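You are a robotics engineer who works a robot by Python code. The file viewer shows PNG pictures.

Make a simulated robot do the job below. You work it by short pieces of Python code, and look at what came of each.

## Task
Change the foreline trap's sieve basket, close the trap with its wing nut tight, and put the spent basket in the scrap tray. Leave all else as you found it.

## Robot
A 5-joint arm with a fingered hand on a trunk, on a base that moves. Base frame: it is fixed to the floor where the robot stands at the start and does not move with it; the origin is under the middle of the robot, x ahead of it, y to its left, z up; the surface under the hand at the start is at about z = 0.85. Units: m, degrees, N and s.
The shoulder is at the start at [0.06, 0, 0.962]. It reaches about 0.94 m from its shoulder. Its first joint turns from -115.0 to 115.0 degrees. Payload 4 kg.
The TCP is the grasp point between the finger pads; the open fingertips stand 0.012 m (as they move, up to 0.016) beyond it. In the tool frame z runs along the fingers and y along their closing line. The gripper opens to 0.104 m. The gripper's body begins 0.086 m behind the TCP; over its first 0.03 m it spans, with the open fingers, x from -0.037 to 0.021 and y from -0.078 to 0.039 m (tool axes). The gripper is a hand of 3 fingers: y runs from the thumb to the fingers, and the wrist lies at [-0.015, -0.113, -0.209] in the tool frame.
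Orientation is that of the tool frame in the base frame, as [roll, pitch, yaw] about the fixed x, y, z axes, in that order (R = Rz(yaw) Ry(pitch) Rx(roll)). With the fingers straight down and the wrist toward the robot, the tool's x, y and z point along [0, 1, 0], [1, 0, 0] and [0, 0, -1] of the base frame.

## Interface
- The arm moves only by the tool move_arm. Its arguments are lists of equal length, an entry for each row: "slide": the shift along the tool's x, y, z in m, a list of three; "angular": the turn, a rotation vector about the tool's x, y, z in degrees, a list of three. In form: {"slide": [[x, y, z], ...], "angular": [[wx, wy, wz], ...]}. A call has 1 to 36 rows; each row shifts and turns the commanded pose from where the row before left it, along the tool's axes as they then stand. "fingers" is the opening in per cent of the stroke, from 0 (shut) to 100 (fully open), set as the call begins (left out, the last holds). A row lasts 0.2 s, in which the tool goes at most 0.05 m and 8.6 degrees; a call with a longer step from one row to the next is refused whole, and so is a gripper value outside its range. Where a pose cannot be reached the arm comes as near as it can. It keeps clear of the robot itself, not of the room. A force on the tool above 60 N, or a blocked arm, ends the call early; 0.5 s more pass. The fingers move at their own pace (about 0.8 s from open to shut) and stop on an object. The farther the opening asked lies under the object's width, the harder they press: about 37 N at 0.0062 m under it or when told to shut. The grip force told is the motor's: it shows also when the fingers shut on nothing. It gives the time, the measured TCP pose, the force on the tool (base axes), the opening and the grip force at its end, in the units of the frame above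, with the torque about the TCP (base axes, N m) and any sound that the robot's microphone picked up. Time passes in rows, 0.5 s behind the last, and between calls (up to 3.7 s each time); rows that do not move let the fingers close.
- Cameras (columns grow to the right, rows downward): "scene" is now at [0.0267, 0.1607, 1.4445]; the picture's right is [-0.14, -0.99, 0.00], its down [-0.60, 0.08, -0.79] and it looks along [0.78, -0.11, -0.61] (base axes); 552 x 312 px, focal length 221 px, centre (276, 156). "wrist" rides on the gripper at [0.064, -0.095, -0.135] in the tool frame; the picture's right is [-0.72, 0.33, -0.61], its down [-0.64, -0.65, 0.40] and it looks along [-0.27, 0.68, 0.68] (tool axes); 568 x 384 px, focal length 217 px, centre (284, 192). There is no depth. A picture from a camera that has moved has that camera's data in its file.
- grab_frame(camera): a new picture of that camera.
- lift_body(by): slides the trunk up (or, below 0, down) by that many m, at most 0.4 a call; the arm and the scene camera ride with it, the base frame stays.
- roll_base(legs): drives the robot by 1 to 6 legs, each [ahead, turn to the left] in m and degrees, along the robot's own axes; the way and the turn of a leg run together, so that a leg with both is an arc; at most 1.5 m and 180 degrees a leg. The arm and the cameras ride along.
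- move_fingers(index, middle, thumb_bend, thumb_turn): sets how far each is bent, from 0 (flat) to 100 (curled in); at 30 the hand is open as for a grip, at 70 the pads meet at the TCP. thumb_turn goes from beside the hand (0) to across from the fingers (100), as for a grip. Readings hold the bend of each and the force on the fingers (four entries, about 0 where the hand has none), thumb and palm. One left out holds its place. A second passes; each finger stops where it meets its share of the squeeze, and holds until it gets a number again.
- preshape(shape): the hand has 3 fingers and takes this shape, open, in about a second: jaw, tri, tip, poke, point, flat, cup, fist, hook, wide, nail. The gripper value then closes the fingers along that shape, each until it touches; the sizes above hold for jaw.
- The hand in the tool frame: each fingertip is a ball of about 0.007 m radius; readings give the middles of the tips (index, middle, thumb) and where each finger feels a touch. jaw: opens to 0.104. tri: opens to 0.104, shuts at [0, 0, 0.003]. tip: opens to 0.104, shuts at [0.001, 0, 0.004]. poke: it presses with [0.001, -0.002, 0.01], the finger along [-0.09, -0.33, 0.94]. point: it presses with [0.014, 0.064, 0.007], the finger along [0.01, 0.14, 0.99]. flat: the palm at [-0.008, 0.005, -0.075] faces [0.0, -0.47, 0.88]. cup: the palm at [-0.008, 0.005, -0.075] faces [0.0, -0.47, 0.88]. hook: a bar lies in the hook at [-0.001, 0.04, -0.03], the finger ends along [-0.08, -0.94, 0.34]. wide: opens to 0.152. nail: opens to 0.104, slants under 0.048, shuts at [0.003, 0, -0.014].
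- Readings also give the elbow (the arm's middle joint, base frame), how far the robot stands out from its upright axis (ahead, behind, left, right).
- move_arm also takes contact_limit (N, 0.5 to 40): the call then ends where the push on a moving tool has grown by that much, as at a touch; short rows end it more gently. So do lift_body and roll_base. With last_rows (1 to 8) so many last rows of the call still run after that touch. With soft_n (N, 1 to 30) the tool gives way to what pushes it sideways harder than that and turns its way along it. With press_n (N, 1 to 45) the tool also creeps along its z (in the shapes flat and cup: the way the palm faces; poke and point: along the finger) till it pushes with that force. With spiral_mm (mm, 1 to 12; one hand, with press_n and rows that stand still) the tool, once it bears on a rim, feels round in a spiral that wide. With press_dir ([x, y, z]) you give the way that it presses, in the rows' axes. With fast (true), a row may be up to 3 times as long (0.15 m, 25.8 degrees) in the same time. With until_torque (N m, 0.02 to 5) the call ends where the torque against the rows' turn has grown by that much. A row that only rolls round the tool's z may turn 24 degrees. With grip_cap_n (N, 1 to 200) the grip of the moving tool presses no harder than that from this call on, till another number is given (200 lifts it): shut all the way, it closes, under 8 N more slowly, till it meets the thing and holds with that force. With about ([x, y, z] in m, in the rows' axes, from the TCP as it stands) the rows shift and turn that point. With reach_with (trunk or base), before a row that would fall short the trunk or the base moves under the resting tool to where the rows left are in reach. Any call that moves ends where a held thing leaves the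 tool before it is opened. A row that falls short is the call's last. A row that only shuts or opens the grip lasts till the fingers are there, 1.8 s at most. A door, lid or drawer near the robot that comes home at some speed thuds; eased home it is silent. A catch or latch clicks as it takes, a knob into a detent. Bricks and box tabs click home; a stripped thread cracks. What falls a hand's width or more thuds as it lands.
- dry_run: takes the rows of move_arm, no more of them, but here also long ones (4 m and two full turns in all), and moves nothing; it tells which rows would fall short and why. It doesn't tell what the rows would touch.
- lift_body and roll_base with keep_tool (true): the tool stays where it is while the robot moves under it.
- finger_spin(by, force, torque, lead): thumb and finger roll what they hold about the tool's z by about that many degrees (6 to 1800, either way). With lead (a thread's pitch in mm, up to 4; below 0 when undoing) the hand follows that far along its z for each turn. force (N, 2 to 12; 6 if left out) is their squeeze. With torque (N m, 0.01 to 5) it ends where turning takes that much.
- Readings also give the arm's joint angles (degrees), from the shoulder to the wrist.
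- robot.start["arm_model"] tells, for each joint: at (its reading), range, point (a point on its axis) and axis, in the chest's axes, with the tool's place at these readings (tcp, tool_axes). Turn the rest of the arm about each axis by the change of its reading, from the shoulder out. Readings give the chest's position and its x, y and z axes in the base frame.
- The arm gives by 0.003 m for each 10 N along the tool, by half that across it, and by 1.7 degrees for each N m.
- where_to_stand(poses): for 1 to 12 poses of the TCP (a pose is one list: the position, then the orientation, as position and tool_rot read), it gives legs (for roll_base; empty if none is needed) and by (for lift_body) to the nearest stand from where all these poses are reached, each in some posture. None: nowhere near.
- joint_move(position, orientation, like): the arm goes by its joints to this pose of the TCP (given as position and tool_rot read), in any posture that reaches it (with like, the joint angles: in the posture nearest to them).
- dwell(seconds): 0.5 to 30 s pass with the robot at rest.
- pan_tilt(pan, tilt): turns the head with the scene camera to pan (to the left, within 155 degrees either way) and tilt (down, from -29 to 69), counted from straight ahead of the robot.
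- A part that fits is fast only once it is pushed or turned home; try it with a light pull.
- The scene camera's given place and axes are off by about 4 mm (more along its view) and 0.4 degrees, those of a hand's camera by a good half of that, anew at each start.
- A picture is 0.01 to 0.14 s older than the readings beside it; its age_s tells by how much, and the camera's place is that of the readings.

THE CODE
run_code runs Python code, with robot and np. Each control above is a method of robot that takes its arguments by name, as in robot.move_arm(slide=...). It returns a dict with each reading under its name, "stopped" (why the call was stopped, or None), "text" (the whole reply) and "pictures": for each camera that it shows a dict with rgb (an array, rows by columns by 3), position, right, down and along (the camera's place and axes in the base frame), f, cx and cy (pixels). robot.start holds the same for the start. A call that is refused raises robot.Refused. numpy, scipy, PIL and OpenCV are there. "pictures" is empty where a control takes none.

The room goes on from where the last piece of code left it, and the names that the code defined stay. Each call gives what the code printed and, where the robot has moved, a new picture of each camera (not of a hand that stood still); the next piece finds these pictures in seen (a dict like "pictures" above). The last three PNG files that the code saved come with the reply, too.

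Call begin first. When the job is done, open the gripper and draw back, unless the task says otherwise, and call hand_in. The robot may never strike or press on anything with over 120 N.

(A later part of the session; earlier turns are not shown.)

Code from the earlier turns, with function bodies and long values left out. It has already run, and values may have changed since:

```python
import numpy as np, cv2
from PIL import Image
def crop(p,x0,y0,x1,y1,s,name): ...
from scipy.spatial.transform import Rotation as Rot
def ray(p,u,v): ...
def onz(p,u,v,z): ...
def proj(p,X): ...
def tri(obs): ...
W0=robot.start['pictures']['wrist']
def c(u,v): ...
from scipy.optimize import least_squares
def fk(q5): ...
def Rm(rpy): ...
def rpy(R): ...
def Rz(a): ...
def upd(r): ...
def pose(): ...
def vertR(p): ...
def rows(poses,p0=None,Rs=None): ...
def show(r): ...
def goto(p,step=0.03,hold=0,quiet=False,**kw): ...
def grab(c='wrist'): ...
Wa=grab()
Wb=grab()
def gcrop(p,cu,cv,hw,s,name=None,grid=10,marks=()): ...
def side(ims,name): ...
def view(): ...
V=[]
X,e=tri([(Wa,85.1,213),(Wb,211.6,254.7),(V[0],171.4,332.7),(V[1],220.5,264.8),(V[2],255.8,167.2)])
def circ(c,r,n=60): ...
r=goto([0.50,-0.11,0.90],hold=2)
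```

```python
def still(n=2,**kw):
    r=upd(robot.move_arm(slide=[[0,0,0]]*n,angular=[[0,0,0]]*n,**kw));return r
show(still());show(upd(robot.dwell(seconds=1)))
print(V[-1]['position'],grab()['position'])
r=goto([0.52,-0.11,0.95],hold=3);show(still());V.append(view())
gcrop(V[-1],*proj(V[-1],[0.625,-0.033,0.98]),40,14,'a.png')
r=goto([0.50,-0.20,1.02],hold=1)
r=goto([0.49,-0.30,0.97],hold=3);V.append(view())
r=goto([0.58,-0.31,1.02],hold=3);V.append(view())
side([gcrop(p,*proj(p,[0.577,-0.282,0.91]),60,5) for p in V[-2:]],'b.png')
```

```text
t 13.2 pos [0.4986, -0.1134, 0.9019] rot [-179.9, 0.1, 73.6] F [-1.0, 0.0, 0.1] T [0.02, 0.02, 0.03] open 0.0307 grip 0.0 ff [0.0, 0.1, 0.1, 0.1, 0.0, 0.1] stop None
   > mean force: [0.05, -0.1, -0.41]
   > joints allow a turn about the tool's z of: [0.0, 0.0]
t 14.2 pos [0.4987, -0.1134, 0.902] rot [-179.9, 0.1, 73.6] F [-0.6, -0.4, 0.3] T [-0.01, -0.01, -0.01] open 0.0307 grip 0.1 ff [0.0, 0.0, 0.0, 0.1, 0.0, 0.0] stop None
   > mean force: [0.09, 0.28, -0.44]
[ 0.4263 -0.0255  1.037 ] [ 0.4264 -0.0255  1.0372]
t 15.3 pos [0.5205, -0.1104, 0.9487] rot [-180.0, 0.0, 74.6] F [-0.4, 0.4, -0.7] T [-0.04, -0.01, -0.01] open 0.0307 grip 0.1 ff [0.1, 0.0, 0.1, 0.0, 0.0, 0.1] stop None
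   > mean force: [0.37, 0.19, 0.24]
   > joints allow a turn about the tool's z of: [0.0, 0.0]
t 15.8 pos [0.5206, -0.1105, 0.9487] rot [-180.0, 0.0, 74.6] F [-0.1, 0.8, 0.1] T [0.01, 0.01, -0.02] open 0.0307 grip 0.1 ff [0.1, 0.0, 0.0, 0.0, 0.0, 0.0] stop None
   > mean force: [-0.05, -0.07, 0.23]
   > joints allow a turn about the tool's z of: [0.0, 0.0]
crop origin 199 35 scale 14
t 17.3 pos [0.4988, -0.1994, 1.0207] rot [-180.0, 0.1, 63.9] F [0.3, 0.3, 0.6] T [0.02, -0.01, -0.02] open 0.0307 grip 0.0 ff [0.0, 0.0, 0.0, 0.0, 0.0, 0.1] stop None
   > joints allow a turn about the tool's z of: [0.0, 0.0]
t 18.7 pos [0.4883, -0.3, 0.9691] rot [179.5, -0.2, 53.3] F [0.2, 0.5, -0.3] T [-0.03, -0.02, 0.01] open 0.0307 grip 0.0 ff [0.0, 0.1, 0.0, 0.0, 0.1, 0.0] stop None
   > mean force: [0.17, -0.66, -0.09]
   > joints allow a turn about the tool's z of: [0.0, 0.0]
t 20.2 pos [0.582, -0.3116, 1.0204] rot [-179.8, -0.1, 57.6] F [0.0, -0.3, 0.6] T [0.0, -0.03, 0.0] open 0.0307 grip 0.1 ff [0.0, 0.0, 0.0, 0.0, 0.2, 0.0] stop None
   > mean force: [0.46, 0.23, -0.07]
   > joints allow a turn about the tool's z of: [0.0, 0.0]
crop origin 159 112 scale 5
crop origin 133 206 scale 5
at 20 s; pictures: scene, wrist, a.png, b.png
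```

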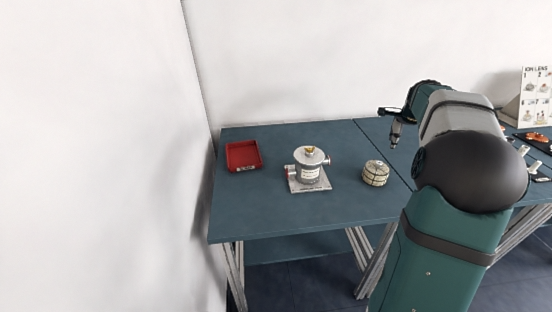

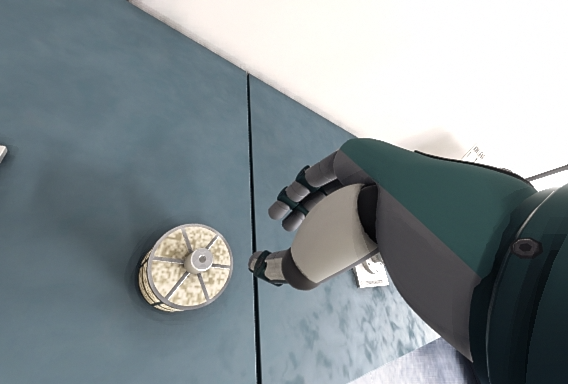

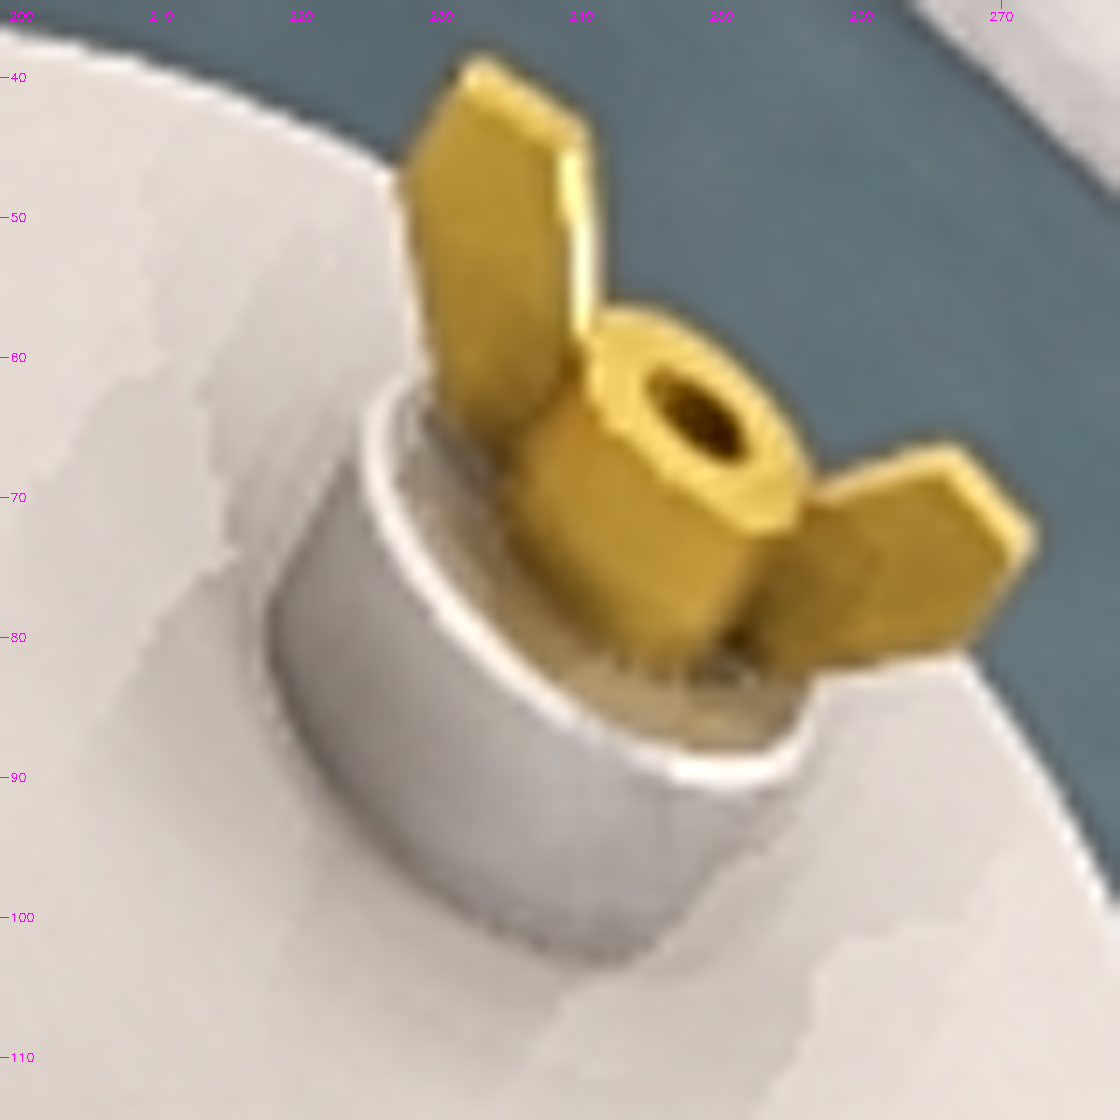

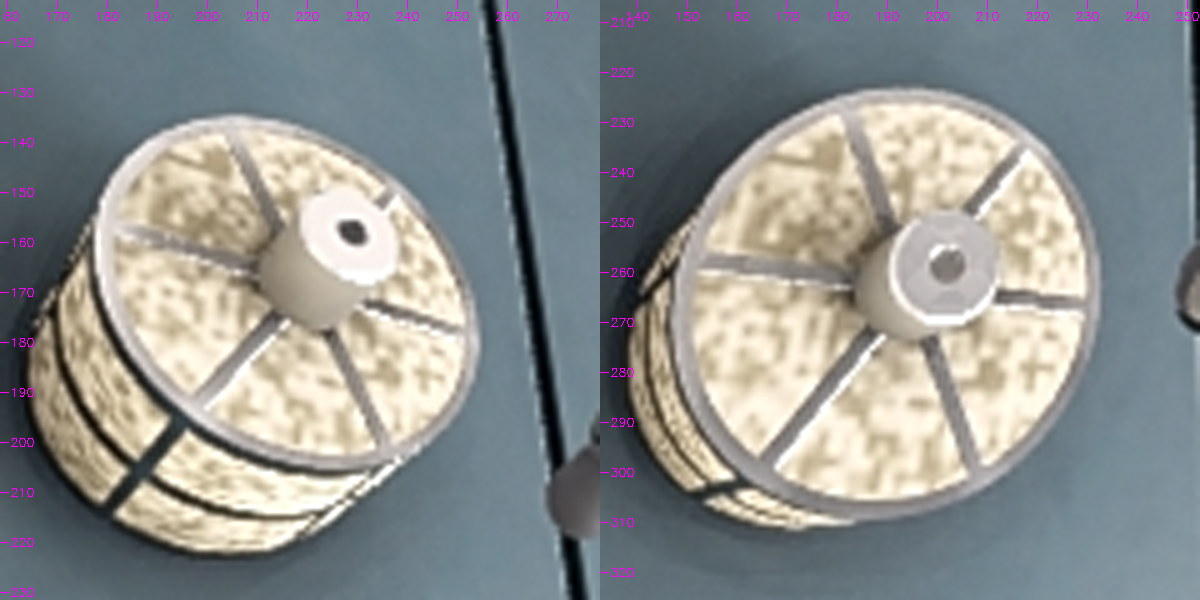

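```python
print('B',tri([(W0,146.7,289.8),(V[6],229,158),(V[7],202,258.5)]))
sFL,e=tri([(Wb,100,300),(V[4],104.5,114.3)]);sFR,e=tri([(Wb,195.5,338),(V[4],249.5,190)]);sBL,e=tri([(Wb,165.5,215.5),(V[2],193,154.5),(V[1],164,215)])
print(sFL,sFR,sBL)
allV=[Wa,Wb]+V[:6]
import io,contextlib
def tiles(Xs,views,hw=8,s=9,name='a.png'):
    rowsI=[];org={}
    for i,X in enumerate(Xs):
        row=[]
        for j,p in enumerate(views):
            u,v=proj(p,X)
            u=np.clip(u,-200,700);v=np.clip(v,-200,600)
            with contextlib.redirect_stdout(io.StringIO()): im=gcrop(p,u,v,hw,s,grid=0,marks=[X])
            im[0]=255;im[:,0]=255
            row.append(im);org[i,j]=(int(round(u))-hw,int(round(v))-hw)
        rowsI.append(np.hstack(row))
    Image.fromarray(np.vstack(rowsI)).save(name);return org
sBR=sBL+sFR-sFL
org=tiles([sFL,sFR,sBL,sBR],allV)
```

```text
B (array([ 0.5791, -0.2825,  0.9358]), [array([-0.1307, -0.248 ]), array([0.449 , 0.1705]), array([-0.2622,  0.2449])])
[0.5593 0.0341 0.8583] [ 0.557  -0.1001  0.8597] [0.6929 0.0324 0.8601]
at 20 s; pictures: a.png
```

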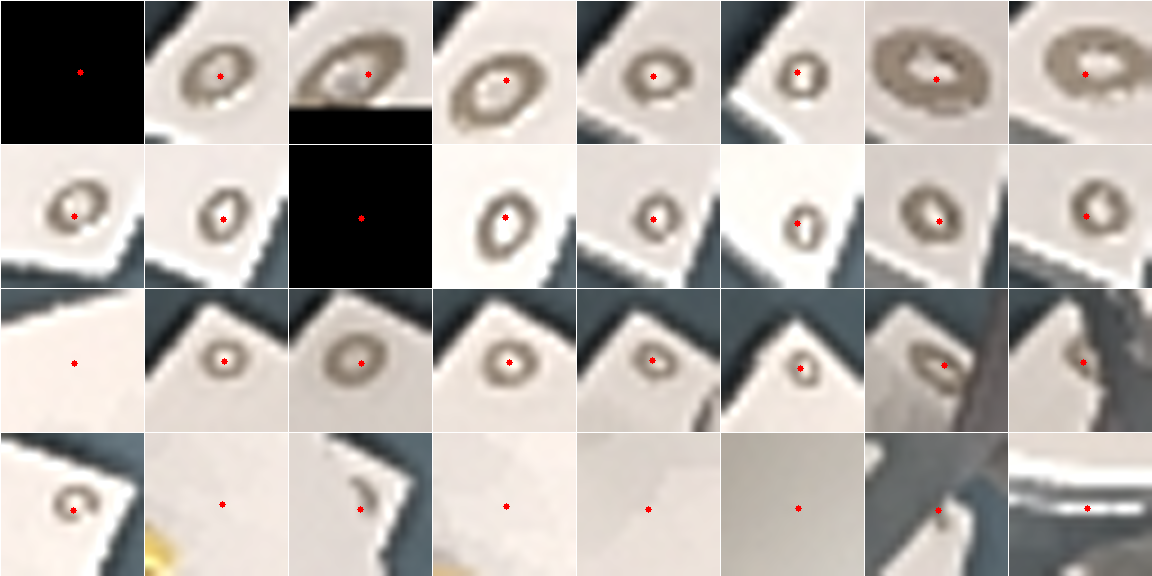

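```python
meas={(0,1):(218,74),(0,3):(497,90),(0,4):(658,76),(0,5):(802,76),(0,6):(931,72),(0,7):(1099,63),
(1,0):(77,206),(1,1):(224,215),(1,3):(506,226),(1,4):(657,217),(1,5):(804,227),(1,6):(932,214),(1,7):(1100,207),
(2,1):(224,359),(2,2):(355,360),(2,3):(509,363),(2,4):(656,361),(2,5):(803,368)}
OBS=[]
for (i,j),(x,y) in meas.items():
    OBS.append((i,allV[j],org[i,j][0]+(x-144*j+.5)/9-.5,org[i,j][1]+(y-144*i+.5)/9-.5))
for p,u,v in [(Wa,85.1,213),(Wb,211.6,254.7),(V[0],171.4,332.7),(V[1],220.5,264.8),(V[2],255.8,167.2),(V[5],248.3,64.3)]: OBS.append((3,p,u,v))
for p,u,v in [(W0,146.7,289.8),(V[6],229,158),(V[7],202,258.5)]: OBS.append((4,p,u,v))
def corr(p,x):
    q=dict(p);C=np.array([p['right'],p['down'],p['along']]).T
    q['position']=np.array(p['position'])+C@x[:3];C2=C@Rot.from_rotvec(x[3:6]).as_matrix()
    q['right'],q['down'],q['along']=C2.T
    if len(x)>6:q['f']=p['f']*(1+x[6])
    return q
def res(x):
    P=x[7:].reshape(-1,3);e=[]
    for i,p,u,v in OBS: e+=list((proj(corr(p,x[:7]),P[i])-[u,v])/0.5)
    return np.r_[e,x[:3]/0.0025,x[3:6]/np.radians(0.3),x[6]/0.002]
x0=np.r_[np.zeros(7),sFL,sFR,sBL,X,[0.5791,-0.2825,0.9358]]
s=least_squares(res,x0,x_scale=0.001);print(s.x[:3],np.degrees(s.x[3:6]),s.x[6]);print(s.x[7:].reshape(-1,3));print(np.round(s.fun[:-7]*.5,1))
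print(np.sqrt(np.diag(np.linalg.inv(s.jac.T@s.jac))))
CAL=s.x[:7].copy()
```

```text
[0.0012 0.0011 0.0006] [ 0.1422 -0.3605 -0.2452] -0.0004993900053962043
[[ 0.5575  0.0335  0.8604]
 [ 0.5565 -0.1     0.8613]
 [ 0.6914  0.0327  0.8604]
 [ 0.6239 -0.0338  0.9916]
 [ 0.5783 -0.2823  0.9357]]
[ 0.   0.4  0.2 -0.6 -0.1 -0.  -0.3  0.3  1.1 -0.5 -1.2  0.5 -0.   0.2
 -0.1  0.3 -0.4 -0.9  0.1 -0.  -0.3  0.1  1.6 -0.1 -1.   0.3  0.1  0.1
  0.2  0.1 -0.2 -0.3  0.  -0.2 -0.1  0.3 -0.2  0.4  0.3  0.5  0.8  0.5
 -0.1 -0.8  0.5 -0.2 -1.1 -0.1  0.  -0.6  0.7  0.1 -0.7  0.2]
[0.0018 0.0015 0.0019 0.0028 0.0023 0.0015 0.0019 0.0014 0.0015 0.0026
 0.0015 0.0016 0.0027 0.0016 0.0017 0.003  0.0013 0.0015 0.0026 0.0014
 0.0016 0.0027]
at 20 s; pictures: none, as the robot has not moved
```

```python
def cc(p): return corr(p,CAL)
AX=np.array([0.6239,-0.0338]);BX=np.array([0.5783,-0.2823])
def fitcirc(p,pts,ax,z0,r0):
    def f(x):
        return [np.linalg.norm(onz(p,u,v,x[0])[:2]-ax)-x[1] for u,v in pts]
    s=least_squares(f,[z0,r0]);return s.x,np.round(s.fun*1000,1)
def px(x,y,x0,y0,s): return (x0+(x+.5)/s-.5,y0+(y+.5)/s-.5)
p=cc(V[5]);g=lambda L:[px(x,y,199,35,14) for x,y in L]
print('boss top',fitcirc(p,g([(585,350),(630,306),(720,350),(810,480),(770,535),(650,465)]),AX,.99,.008))
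print('hub top',fitcirc(p,g([(365,440),(400,385),(450,620),(560,720),(720,785),(800,750),(820,690)]),AX,.98,.015))
print('hub bot',fitcirc(p,g([(268,630),(300,740),(400,860),(520,940),(600,965)]),AX,.967,.015))
p=cc(V[2]);g=lambda L:[px(x,y,160,130,8) for x,y in L]
print('lid top',fitcirc(p,g([(310,300),(400,130),(550,75),(750,135),(900,280),(972,490),(900,680),(700,720),(450,610)]),AX,.967,.055))
p=cc(V[6]);g=lambda L:[px(x,y,159,112,5) for x,y in L]
print('basket top',fitcirc(p,g([(95,245),(140,145),(240,115),(390,185),(480,345),(430,445),(340,470),(180,410)]),BX,.91,.04))
print('basket hub',fitcirc(p,g([(300,220),(340,186),(398,245),(365,283),(315,260)]),BX,.935,.011))
print('basket bot',fitcirc(p,g([(27,380),(50,455),(110,515),(240,557)]),BX,.852,.04))
ms=[circ([*AX,.9916],.008),circ([*AX,.981],.015),circ([*AX,.967],.015),circ([*AX,.967],.056,120)]
side([gcrop(cc(V[5]),240,75,50,6,marks=ms),gcrop(cc(V[6]),219,172,60,5,marks=[circ([*BX,.9357],.011),circ([*BX,.914],.011),circ([*BX,.914],.042),circ([*BX,.852],.042)])],'a.png')
```

```text
boss top (array([0.9921, 0.0076]), array([-1.3, -0.6,  0.2,  0.6,  1.1, -0.1]))
hub top (array([0.9807, 0.0149]), array([-0.9, -1.4, -0.3,  0.3,  0.8,  0.5,  1. ]))
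hub bot (array([0.9653, 0.0141]), array([-0.7, -1.2, -0.6,  0.7,  1.8]))
lid top (array([0.9647, 0.0547]), array([ 0.5, -0.8, -0. , -0. , -0.2,  0.2,  1.2, -1.3,  0.5]))
basket top (array([0.9122, 0.0432]), array([-0.1,  0.7,  1.2, -1.7,  0.5,  0.2, -0.5, -0.3]))
basket hub (array([0.9343, 0.0112]), array([-0.1,  0.8, -0.8, -0.3,  0.4]))
basket bot (array([0.8603, 0.0438]), array([-0.3,  0.2, -0.2,  0.3]))
crop origin 190 25 scale 6
crop origin 159 112 scale 5
at 20 s; pictures: a.png
```

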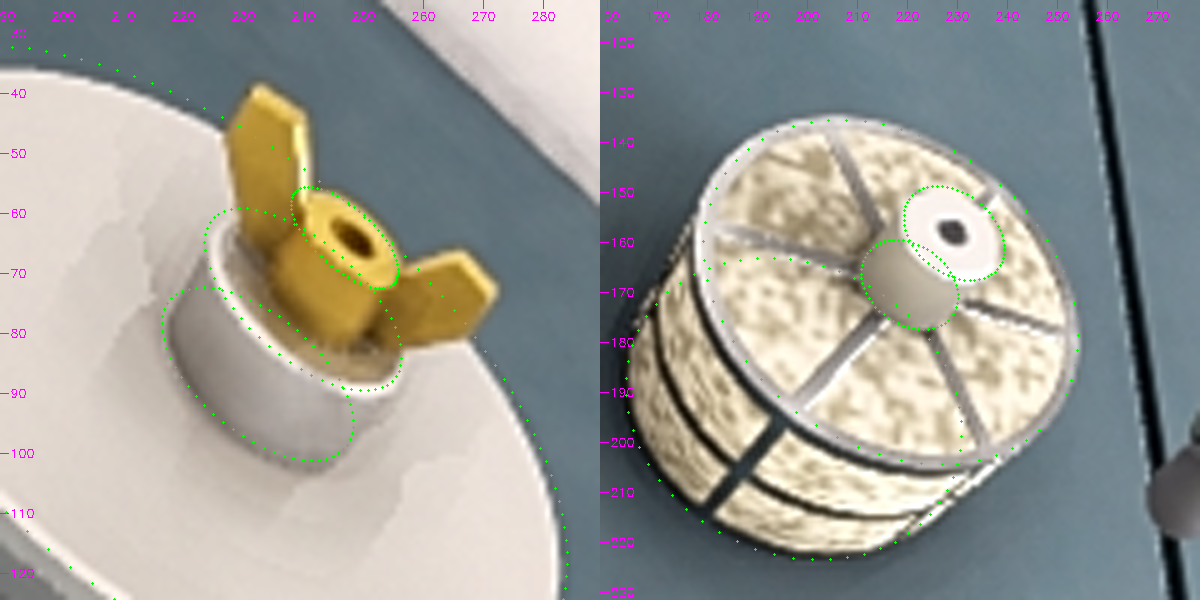

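```python
r=goto([0.55,-0.15,1.08],hold=1,quiet=True)
r=upd(robot.preshape(shape='tip'));print(r['bend'],r['fingertips'],r['opening'])
TT=[]
for f in (60,40,25,15,5,0):
    r=still(1,fingers=f);print(f,r['bend'],r['fingertips'],r['opening']);TT.append((view(),r['fingertips']))
def toolpts(p,L):
    t,R=p['tcp'];return [t+R@np.array(x) for x in L]
side([gcrop(cc(p),285,235,50,6,marks=toolpts(p,L)) for p,L in (TT[1],TT[3])],'a.png')
```

```text
[32.0, 91.0, 33.0, 98.0] [[0.0011, 0.0549, 0.0042], [-0.0103, -0.0049, -0.0426], [-0.0001, -0.0578, 0.0023]] 0.0951
60 [46.0, 93.0, 46.0, 100.0] [[0.0002, 0.0378, 0.0041], [-0.0089, -0.0032, -0.0465], [0.0007, -0.0399, 0.0029]] 0.0626
40 [54.0, 93.0, 55.0, 100.0] [[0.0005, 0.0268, 0.0045], [-0.0089, -0.0032, -0.0465], [0.0006, -0.0284, 0.0038]] 0.0405
25 [61.0, 93.0, 62.0, 100.0] [[0.0007, 0.018, 0.0038], [-0.0089, -0.0032, -0.0465], [0.0009, -0.0192, 0.0038]] 0.0219
15 [67.0, 93.0, 65.0, 100.0] [[0.0011, 0.0121, 0.0031], [-0.0089, -0.0032, -0.0465], [-0.0004, -0.0113, 0.0027]] 0.0149
5 [71.0, 94.0, 73.0, 100.0] [[0.0021, 0.005, 0.0023], [-0.009, -0.005, -0.0497], [0.0008, -0.005, 0.0022]] 0.0059
0 [79.0, 96.0, 84.0, 100.0] [[0.0062, -0.0191, -0.0081], [-0.0091, 0.0013, -0.0532], [-0.0048, 0.0139, -0.007]] 0.0001
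crop origin 235 185 scale 6
crop origin 235 185 scale 6
at 30 s; pictures: scene, wrist, a.png
```

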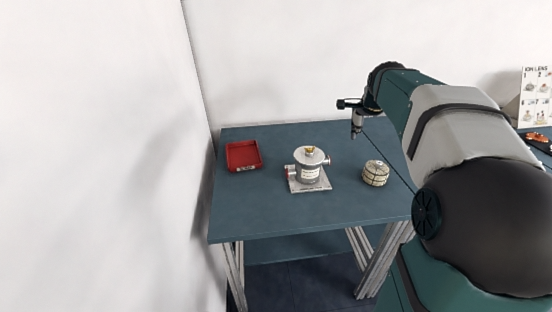

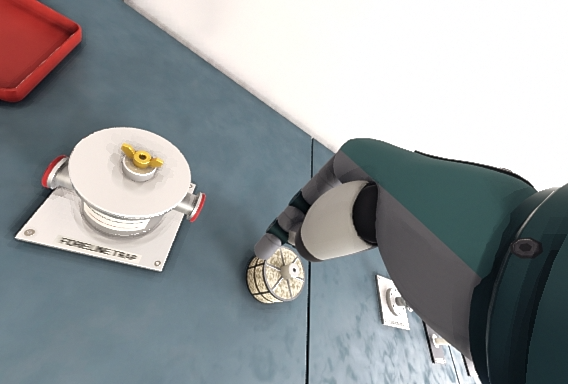

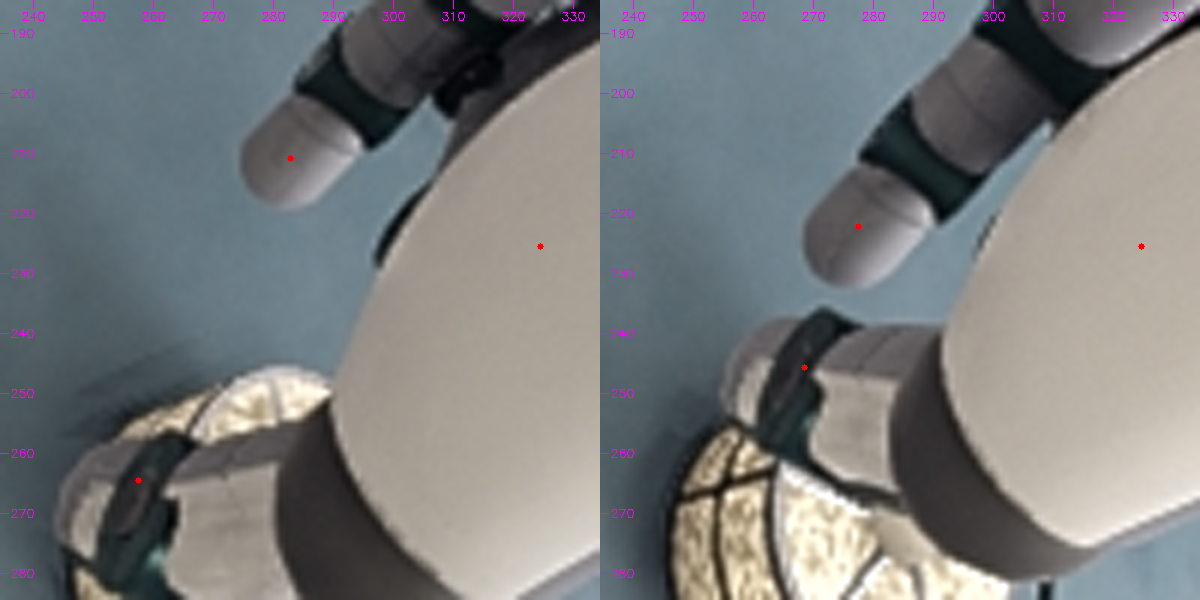

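```python
def fine(p,tol=0.0004,n=3,**kw):
    p=np.array(p,float)
    for i in range(n):
        if i>0 and np.linalg.norm(pose()[0]-p)<tol: break
        r=goto(p,hold=1,quiet=True,**kw)
        if r['stopped']: break
    show(r);return r
r=still(2,fingers=35)
r=goto([*AX,1.05],quiet=True)
r=fine([*AX,1.012]);print(r['fingertips'])
p=view();V.append(p)
ms=[circ([*AX,.9916],.008),circ([*AX,.981],.015),circ([*AX,.965],.015)]
gcrop(cc(p),270,245,50,10,'a.png',marks=ms+toolpts(p,r['fingertips']))
```

```text
t 35.6 pos [0.6234, -0.0344, 1.0121] rot [180.0, -0.2, 84.6] F [-0.6, -0.5, -0.1] T [0.0, 0.03, 0.02] open 0.033 grip 0.1 ff [0.0, 0.1, 0.0, 0.0, 0.1, 0.1] stop None
   > joints allow a turn about the tool's z of: [0.0, 0.0]
[[-0.0004, 0.0246, 0.0055], [-0.0087, -0.0044, -0.047], [0.0003, -0.0256, 0.0024]]
crop origin 220 195 scale 10
at 36 s; pictures: scene, wrist, a.png
```

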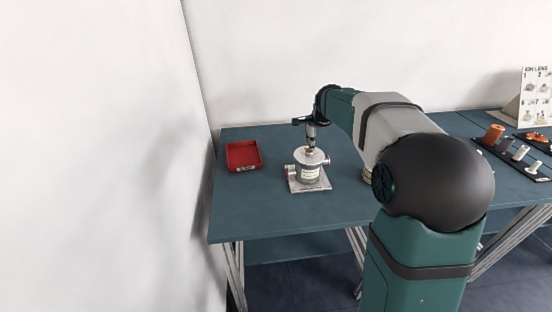

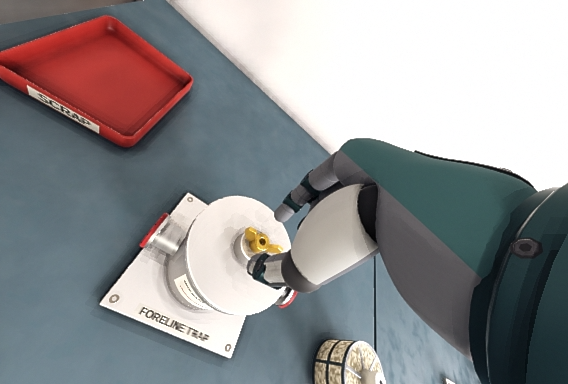

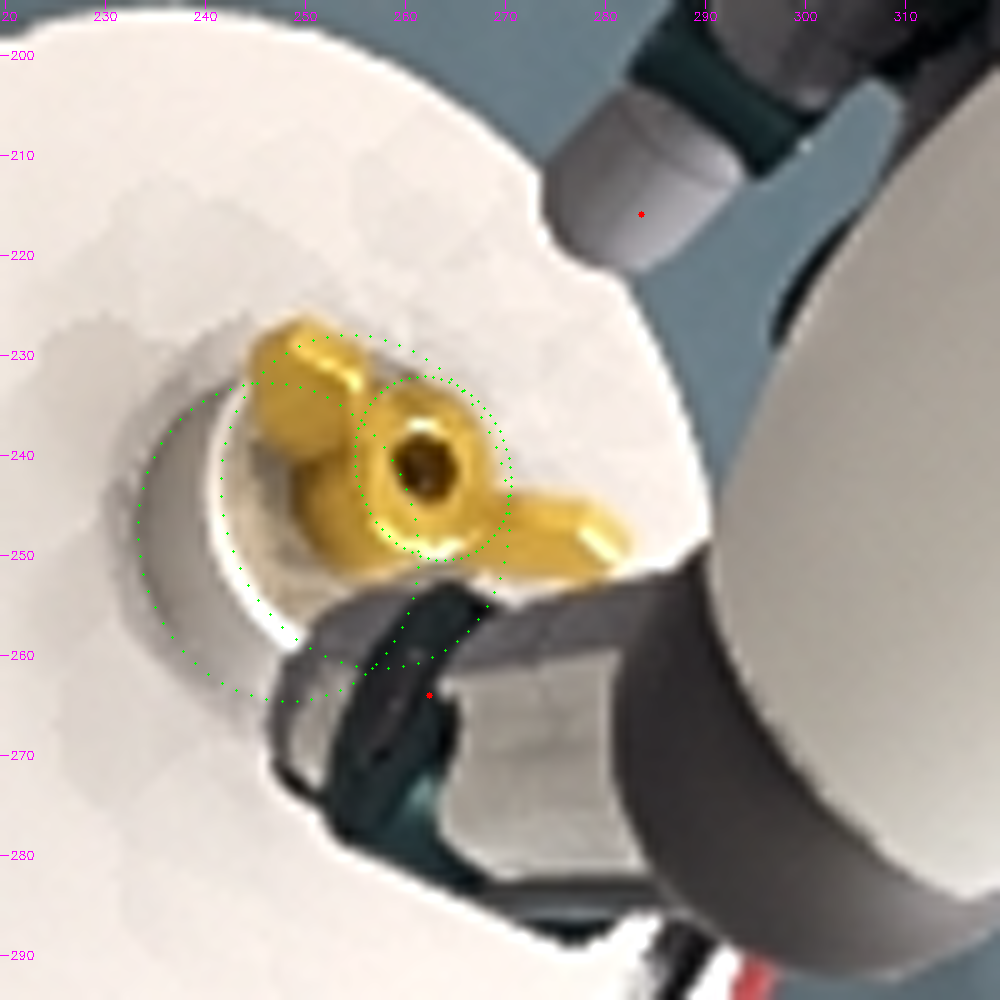

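```python
r=goto([*AX,0.9935],step=0.005,hold=1,contact_limit=4)
r=still(4,fingers=0,grip_cap_n=4);show(r);print(r['fingertips'],r['bend'])
r=still(4);show(r);print(r['text'])
p=view()
gcrop(cc(p),275,235,50,10,'a.png',marks=ms+toolpts(p,r['fingertips']))
```

```text
t 36.8 pos [0.6232, -0.0344, 0.9897] rot [-179.8, 0.1, 85.3] F [0.0, -0.1, -0.5] T [-0.02, 0.03, 0.01] open 0.033 grip 0.2 ff [0.0, 0.0, 0.0, 0.0, 0.1, 0.0] stop None
   > joints allow a turn about the tool's z of: [0.0, 0.0]
t 39.0 pos [0.6235, -0.0341, 0.9901] rot [-179.9, 0.1, 85.3] F [0.6, 0.7, -0.1] T [0.01, -0.01, 0.0] open 0.0078 grip 3.1 ff [3.9, 0.1, 0.1, 0.0, 3.3, 0.0] stop None
   > mean force: [0.27, 0.27, 0.2]
   > touch: [[-0.0011, 0.0096, 0.0045], -, [-0.0007, -0.0035, 0.0031]]
   > joints allow a turn about the tool's z of: [0.0, 0.0]
[[0.0004, 0.0151, 0.0044], [-0.0091, -0.0038, -0.0523], [-0.0002, -0.0099, 0.0023]] [63.0, 96.0, 69.0, 100.0]
t 39.9 pos [0.6235, -0.0341, 0.9901] rot [-179.9, 0.1, 85.3] F [0.9, 1.1, 0.8] T [-0.05, 0.0, 0.02] open 0.0078 grip 3.0 ff [3.9, 0.0, 0.0, 0.0, 3.3, 0.0] stop None
   > mean force: [0.44, 1.24, 0.2]
   > touch: [[-0.0015, 0.01, 0.0044], -, [-0.0015, -0.0042, 0.0027]]
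   > joints allow a turn about the tool's z of: [0.0, 0.0]
t: 39.9
position: [0.6235, -0.0341, 0.9901]
tool_rot: [-179.9, 0.1, 85.3]
wrist_force: [0.9, 1.1, 0.8]
mean force: [0.44, 1.24, 0.2]
ft_torque: [-0.05, 0.0, 0.02]
opening: 0.0078
grasp_force: 3.0
shape: tip
bend: [63.0, 96.0, 69.0, 100.0]
finger forces: [3.9, 0.0, 0.0, 0.0, 3.3, 0.0]
fingertips: [[0.0004, 0.0151, 0.0044], [-0.0091, -0.0038, -0.0523], [-0.0002, -0.0099, 0.0023]]
touch: [[-0.0015, 0.01, 0.0044], -, [-0.0015, -0.0042, 0.0027]]
joint angles: [4.9, 11.6, 0.0, 98.3, 0.0, 33.1, -0.1]
elbow: [0.1651, -0.0089, 1.286]
joints allow a turn about the tool's z of: [0.0, 0.0]
trunk travel left (down, up): [-0.475, 0.515]
robot x, y, heading: [-0.0015, 0.0032, 0.1]
stands out: [0.666, 0.286, 0.326, 0.326]
chest position: [0.0001, 0.001, 0.962]
chest axes: [[1.0, 0.0, -0.0001], [0.0, 1.0, -0.0002], [0.0001, 0.0002, 1.0]]
head pan, tilt: [-8.0, 37.6]
crop origin 225 185 scale 10
at 40 s; pictures: scene, wrist, a.png
```

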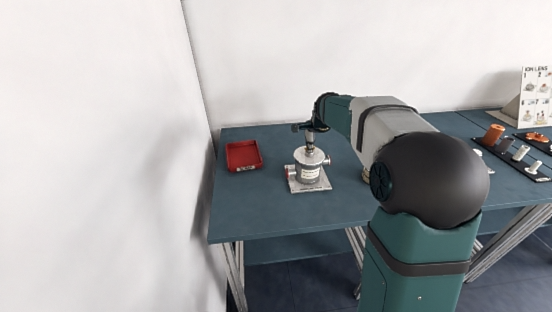

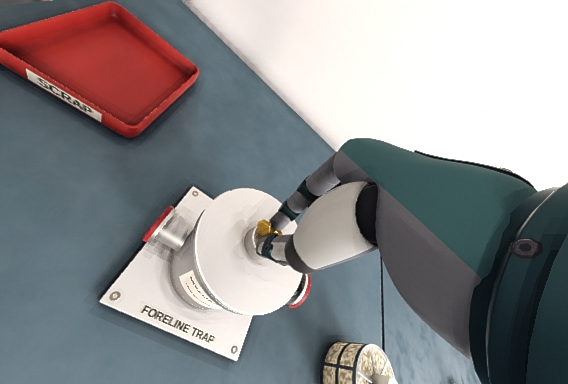

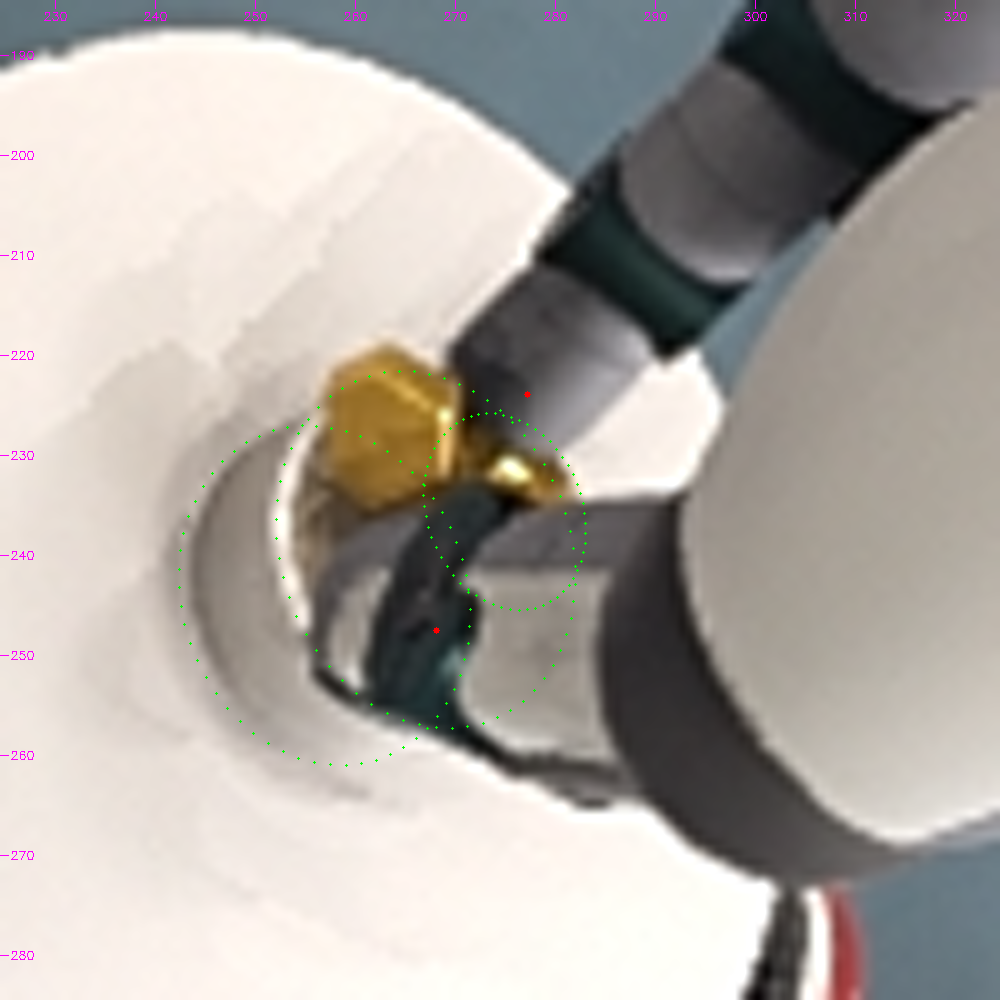

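```python
r=still(2,fingers=22)
r=fine([0.6262,-0.035,0.9905])
r=upd(robot.finger_spin(by=-40,force=10));show(r);print(r['fingertips'],r['bend'])
p=view()
gcrop(cc(p),275,235,50,10,'a.png')
```

```text
t 43.3 pos [0.6276, -0.0349, 0.9912] rot [179.8, 0.0, 84.9] F [-0.2, 0.3, 0.2] T [-0.03, 0.04, -0.02] open 0.0212 grip 0.0 ff [0.0, 0.0, 0.1, 0.1, 0.1, 0.0] stop None
   > joints allow a turn about the tool's z of: [0.0, 0.0]
t 50.6 pos [0.6278, -0.035, 0.9909] rot [179.8, 0.0, 84.9] F [0.0, 0.6, -0.4] T [-0.01, 0.0, -0.02] open 0.018 grip 0.1 ff [0.1, 0.0, 0.0, 0.1, 0.1, 0.0] stop it turns too hard, or the strokes slip, at about 0.04 N m
   > mean force: [0.83, 0.42, -0.07]
   > fingers rolled: -26.0
   > strokes: 2
   > stopped: it turns too hard, or the strokes slip, at about 0.04 N m
[[0.0037, 0.0165, 0.004], [-0.0095, -0.0046, -0.0481], [-0.0026, -0.0183, 0.0033]] [63.0, 93.0, 63.0, 100.0]
crop origin 225 185 scale 10
at 51 s; pictures: scene, wrist, a.png
```

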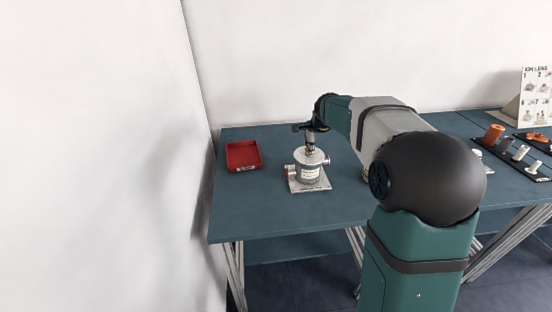

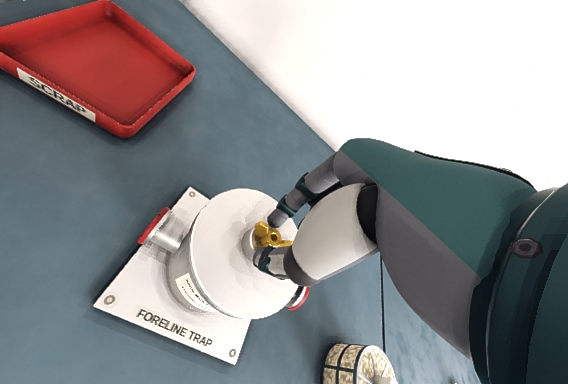

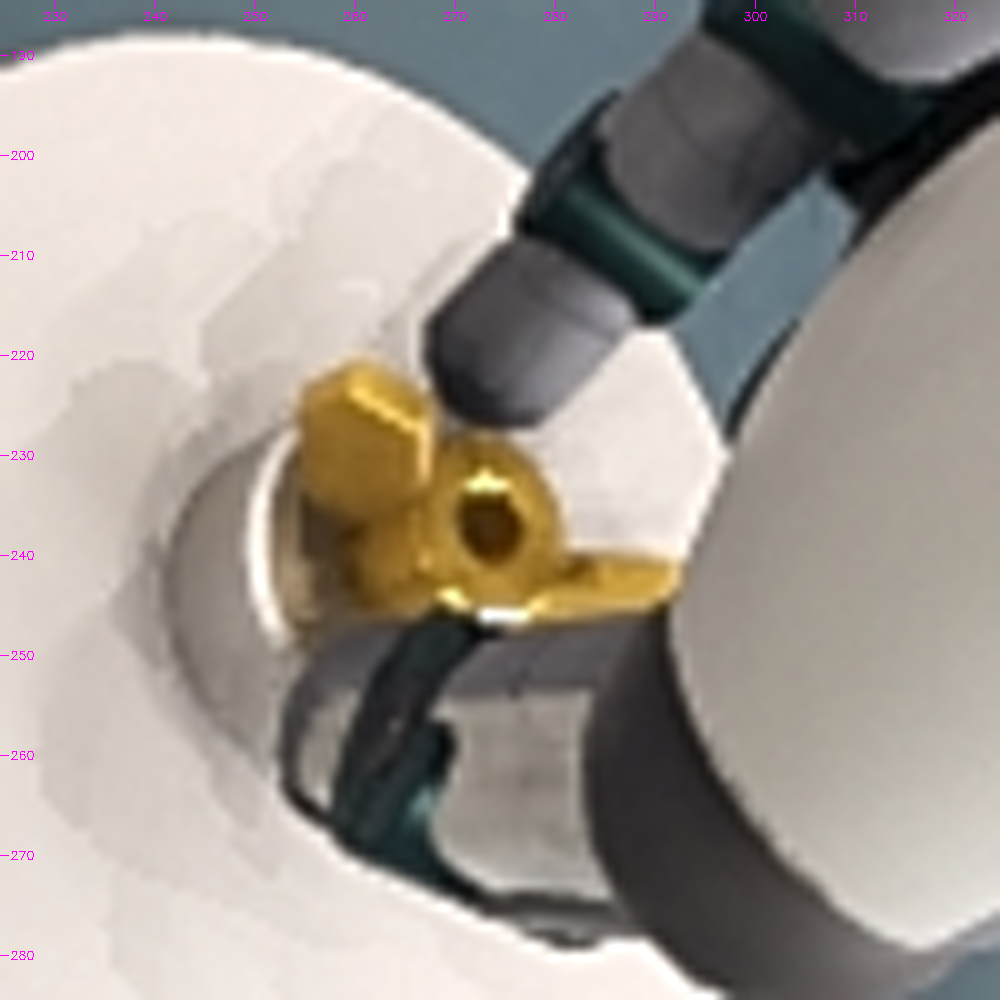

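```python
r=still(2,fingers=30,grip_cap_n=200)
r=goto([0.627,-0.035,1.05],quiet=True)
r=upd(robot.preshape(shape='poke'));
F=[]
for i in range(5): r=still(1);F.append(r['fingertips'])
print(np.mean(F,0),r['bend'],r['opening'])
r=fine([0.665,-0.07,1.04])
p=view();V.append(p)
side([gcrop(cc(p),*proj(p,[*AX,.99]),25,12),gcrop(cc(p),285,225,50,6,marks=toolpts(p,np.mean(F,0)))],'a.png');print(p['position'])
```

```text
[[ 0.0018  0.0008  0.0029]
 [-0.0089 -0.0038 -0.0473]
 [ 0.0062 -0.0027 -0.0405]] [71.0, 93.0, 100.0, 100.0] 0.0
t 58.0 pos [0.6652, -0.0703, 1.0403] rot [179.5, 0.0, 81.9] F [0.1, 0.0, -0.8] T [-0.01, 0.03, 0.03] open 0.0 grip 0.0 ff [0.1, 0.0, 0.0, 0.0, 0.1, 0.0] stop None
   > joints allow a turn about the tool's z of: [0.0, 0.0]
crop origin 163 252 scale 12
crop origin 235 175 scale 6
[0.5802 0.0062 1.1747]
at 58 s; pictures: scene, wrist, a.png
```

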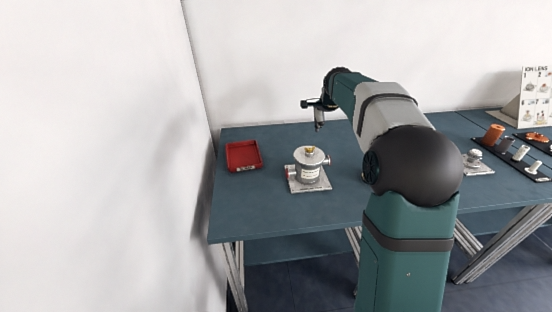

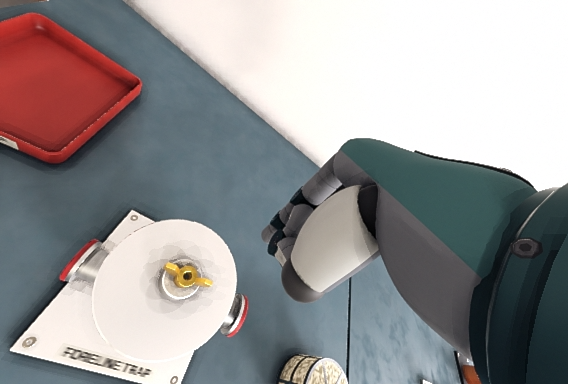

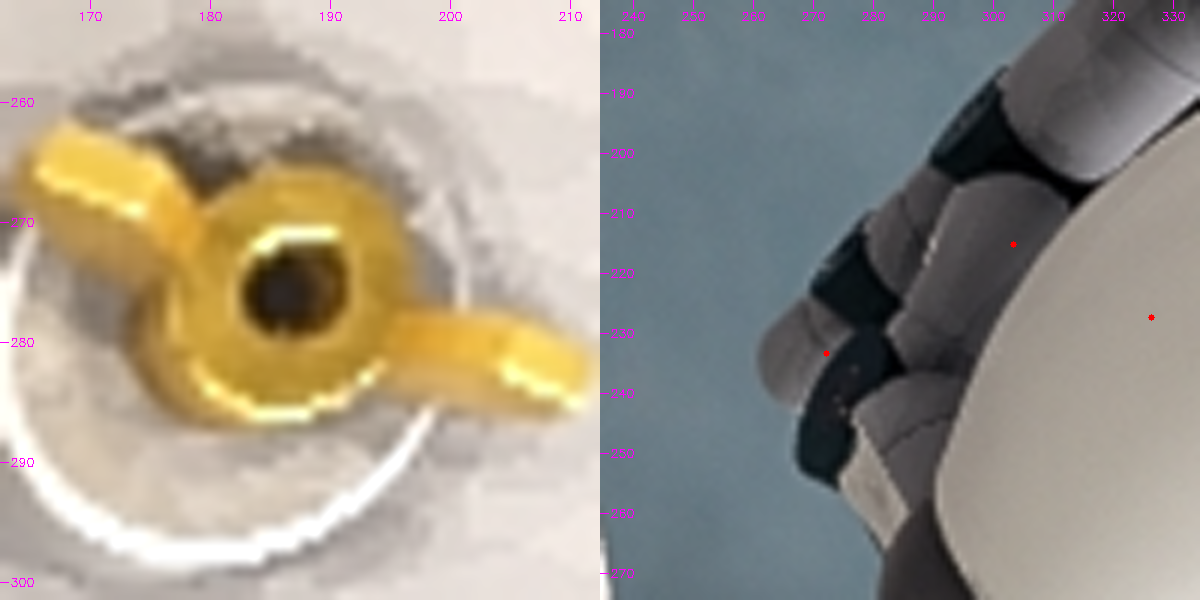

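```python
def touchpt(r,i=0):
    t,R=np.array(r['position']),Rm(r['tool_rot'])
    T=r.get('touch')
    if T is None or T[i] is None or isinstance(T[i],str): return None
    return t+R@np.array(T[i],float)
def rel(d,step=0.01,hold=0,**kw):
    return goto(pose()[0]+np.array(d),step=step,hold=hold,quiet=True,**kw)
def probe(start,d,lim=2):
    fine(start,n=1)
    r=rel(d,step=0.002,contact_limit=lim)
    L=[];B=[]
    for i in range(4):
        r=still(1);x=touchpt(r)
        if x is not None:L.append(x)
        B.append(pose()[0]+pose()[1]@np.array(r['fingertips'][0]))
    show(r);print('  touch',np.mean(L,0) if L else None,'ball',np.mean(B,0))
    return r
goto([0.662,-0.037,1.01],quiet=True)
r=probe([0.662,-0.037,0.985],[0,0,-0.016])
```

```text
t 60.0 pos [0.6607, -0.0348, 0.9844] rot [-180.0, -0.1, 85.2] F [0.3, -0.2, 0.3] T [0.01, -0.02, -0.01] open 0.0 grip 0.0 ff [0.0, 0.0, 0.0, 0.0, 0.0, 0.0] stop None
   > joints allow a turn about the tool's z of: [0.0, 0.0]
t 65.1 pos [0.6614, -0.0381, 0.9746] rot [-180.0, 0.0, 85.1] F [-0.3, -0.2, 1.2] T [0.03, 0.01, -0.01] open 0.0 grip 0.1 ff [1.4, 0.0, 0.0, 0.0, 0.0, 0.0] stop None
   > mean force: [-0.09, 0.3, 1.83]
   > touch: [[0.0052, 0.0045, 0.0109], -, -]
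   > joints allow a turn about the tool's z of: [0.0, 0.0]
  touch [ 0.6653 -0.0331  0.9635] ball [ 0.662  -0.0362  0.9713]
at 65 s; pictures: scene, wrist
```

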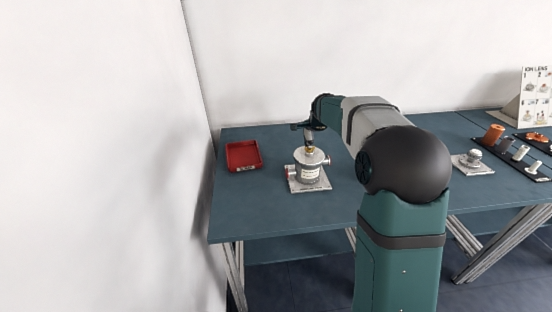

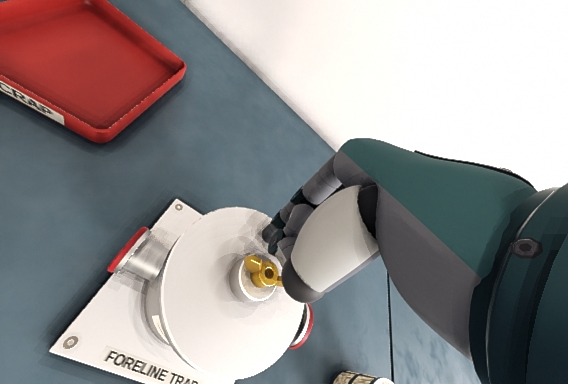

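```python
A0=np.array([0.626,-0.035])
rel([0,0,0.02])
for d in ([1,0],[0,1],[-1,0],[0,-1]):
    d=np.array(d,float)
    s=A0+d*0.074+[0,-0.002]
    goto([*pose()[0][:2],1.03],quiet=True);goto([*s,1.03],quiet=True);goto([*s,0.975],quiet=True,step=0.02)
    r=probe([*s,0.9645],[*(-d*0.018),0])
    rel([*(d*0.008),0])
goto([*pose()[0][:2],1.03],quiet=True)
```

```text
t 69.4 pos [0.7013, -0.0376, 0.9663] rot [179.8, 0.1, 85.4] F [-0.6, -0.5, -0.2] T [-0.02, 0.01, 0.02] open 0.0 grip 0.0 ff [0.0, 0.0, 0.0, 0.0, 0.0, 0.1] stop None
   > joints allow a turn about the tool's z of: [0.0, 0.0]
t 73.8 pos [0.6867, -0.0397, 0.9643] rot [-179.8, -0.2, 84.7] F [3.6, -1.2, 0.0] T [-0.03, 0.02, -0.01] open 0.0 grip 0.1 ff [3.3, 0.0, 0.1, 0.0, 0.1, 0.0] stop None
   > mean force: [3.36, -0.15, -0.05]
   > touch: [[0.0025, -0.0047, 0.0031], -, -]
   > joints allow a turn about the tool's z of: [0.0, 0.0]
  touch [ 0.6824 -0.0369  0.9605] ball [ 0.6868 -0.0377  0.9611]
t 78.7 pos [0.6253, 0.037, 0.9641] rot [180.0, -0.2, 91.9] F [-0.1, 0.2, 0.5] T [-0.03, -0.01, -0.01] open 0.0 grip 0.0 ff [0.0, 0.0, 0.1, 0.1, 0.0, 0.0] stop None
   > joints allow a turn about the tool's z of: [0.0, 0.0]
t 82.7 pos [0.6254, 0.0223, 0.9644] rot [-179.8, 0.2, 91.0] F [-0.4, 1.7, -0.1] T [0.04, 0.02, 0.0] open 0.0 grip 0.0 ff [2.7, 0.0, 0.0, 0.0, 0.1, 0.1] stop None
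   > mean force: [-2.09, 3.93, 0.59]
   > touch: [[-0.0034, 0.0032, 0.0058], -, -]
   > joints allow a turn about the tool's z of: [0.0, 0.0]
  touch [0.6269 0.0186 0.9596] ball [0.6253 0.0234 0.9609]
t 88.3 pos [0.5523, -0.0376, 0.9633] rot [-179.9, 0.1, 83.9] F [0.0, -0.5, -1.1] T [0.02, 0.04, -0.02] open 0.0 grip 0.1 ff [0.0, 0.0, 0.0, 0.0, 0.1, 0.0] stop None
   > joints allow a turn about the tool's z of: [0.0, 0.0]
t 92.6 pos [0.5637, -0.0371, 0.9629] rot [-179.9, 0.0, 84.0] F [-5.3, 0.6, 1.2] T [0.01, 0.04, 0.05] open 0.0 grip 0.0 ff [4.5, 0.0, 0.0, 0.1, 0.0, 0.1] stop None
   > mean force: [-3.58, 0.74, 1.35]
   > touch: [[0.004, 0.0074, 0.0037], -, -]
   > joints allow a turn about the tool's z of: [0.0, 0.0]
  touch [ 0.5719 -0.0342  0.9593] ball [ 0.5636 -0.0356  0.96  ]
t 97.5 pos [0.6253, -0.109, 0.9646] rot [-180.0, -0.1, 77.3] F [0.4, 0.2, -1.0] T [-0.02, 0.04, -0.01] open 0.0 grip 0.0 ff [0.0, 0.0, 0.0, 0.1, 0.0, 0.0] stop None
   > joints allow a turn about the tool's z of: [0.0, 0.0]
t 100.7 pos [0.6258, -0.0984, 0.9654] rot [180.0, 0.0, 78.4] F [0.6, -0.8, 0.6] T [-0.01, 0.01, -0.01] open 0.0 grip 0.0 ff [0.9, 0.0, 0.0, 0.0, 0.0, 0.0] stop None
   > mean force: [0.45, -1.29, -0.12]
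   > touch: [[0.0081, -0.0014, 0.0033], -, -]
   > joints allow a turn about the tool's z of: [0.0, 0.0]
  touch [ 0.6268 -0.0905  0.9625] ball [ 0.6274 -0.0958  0.9621]
at 103 s; pictures: scene, wrist
```

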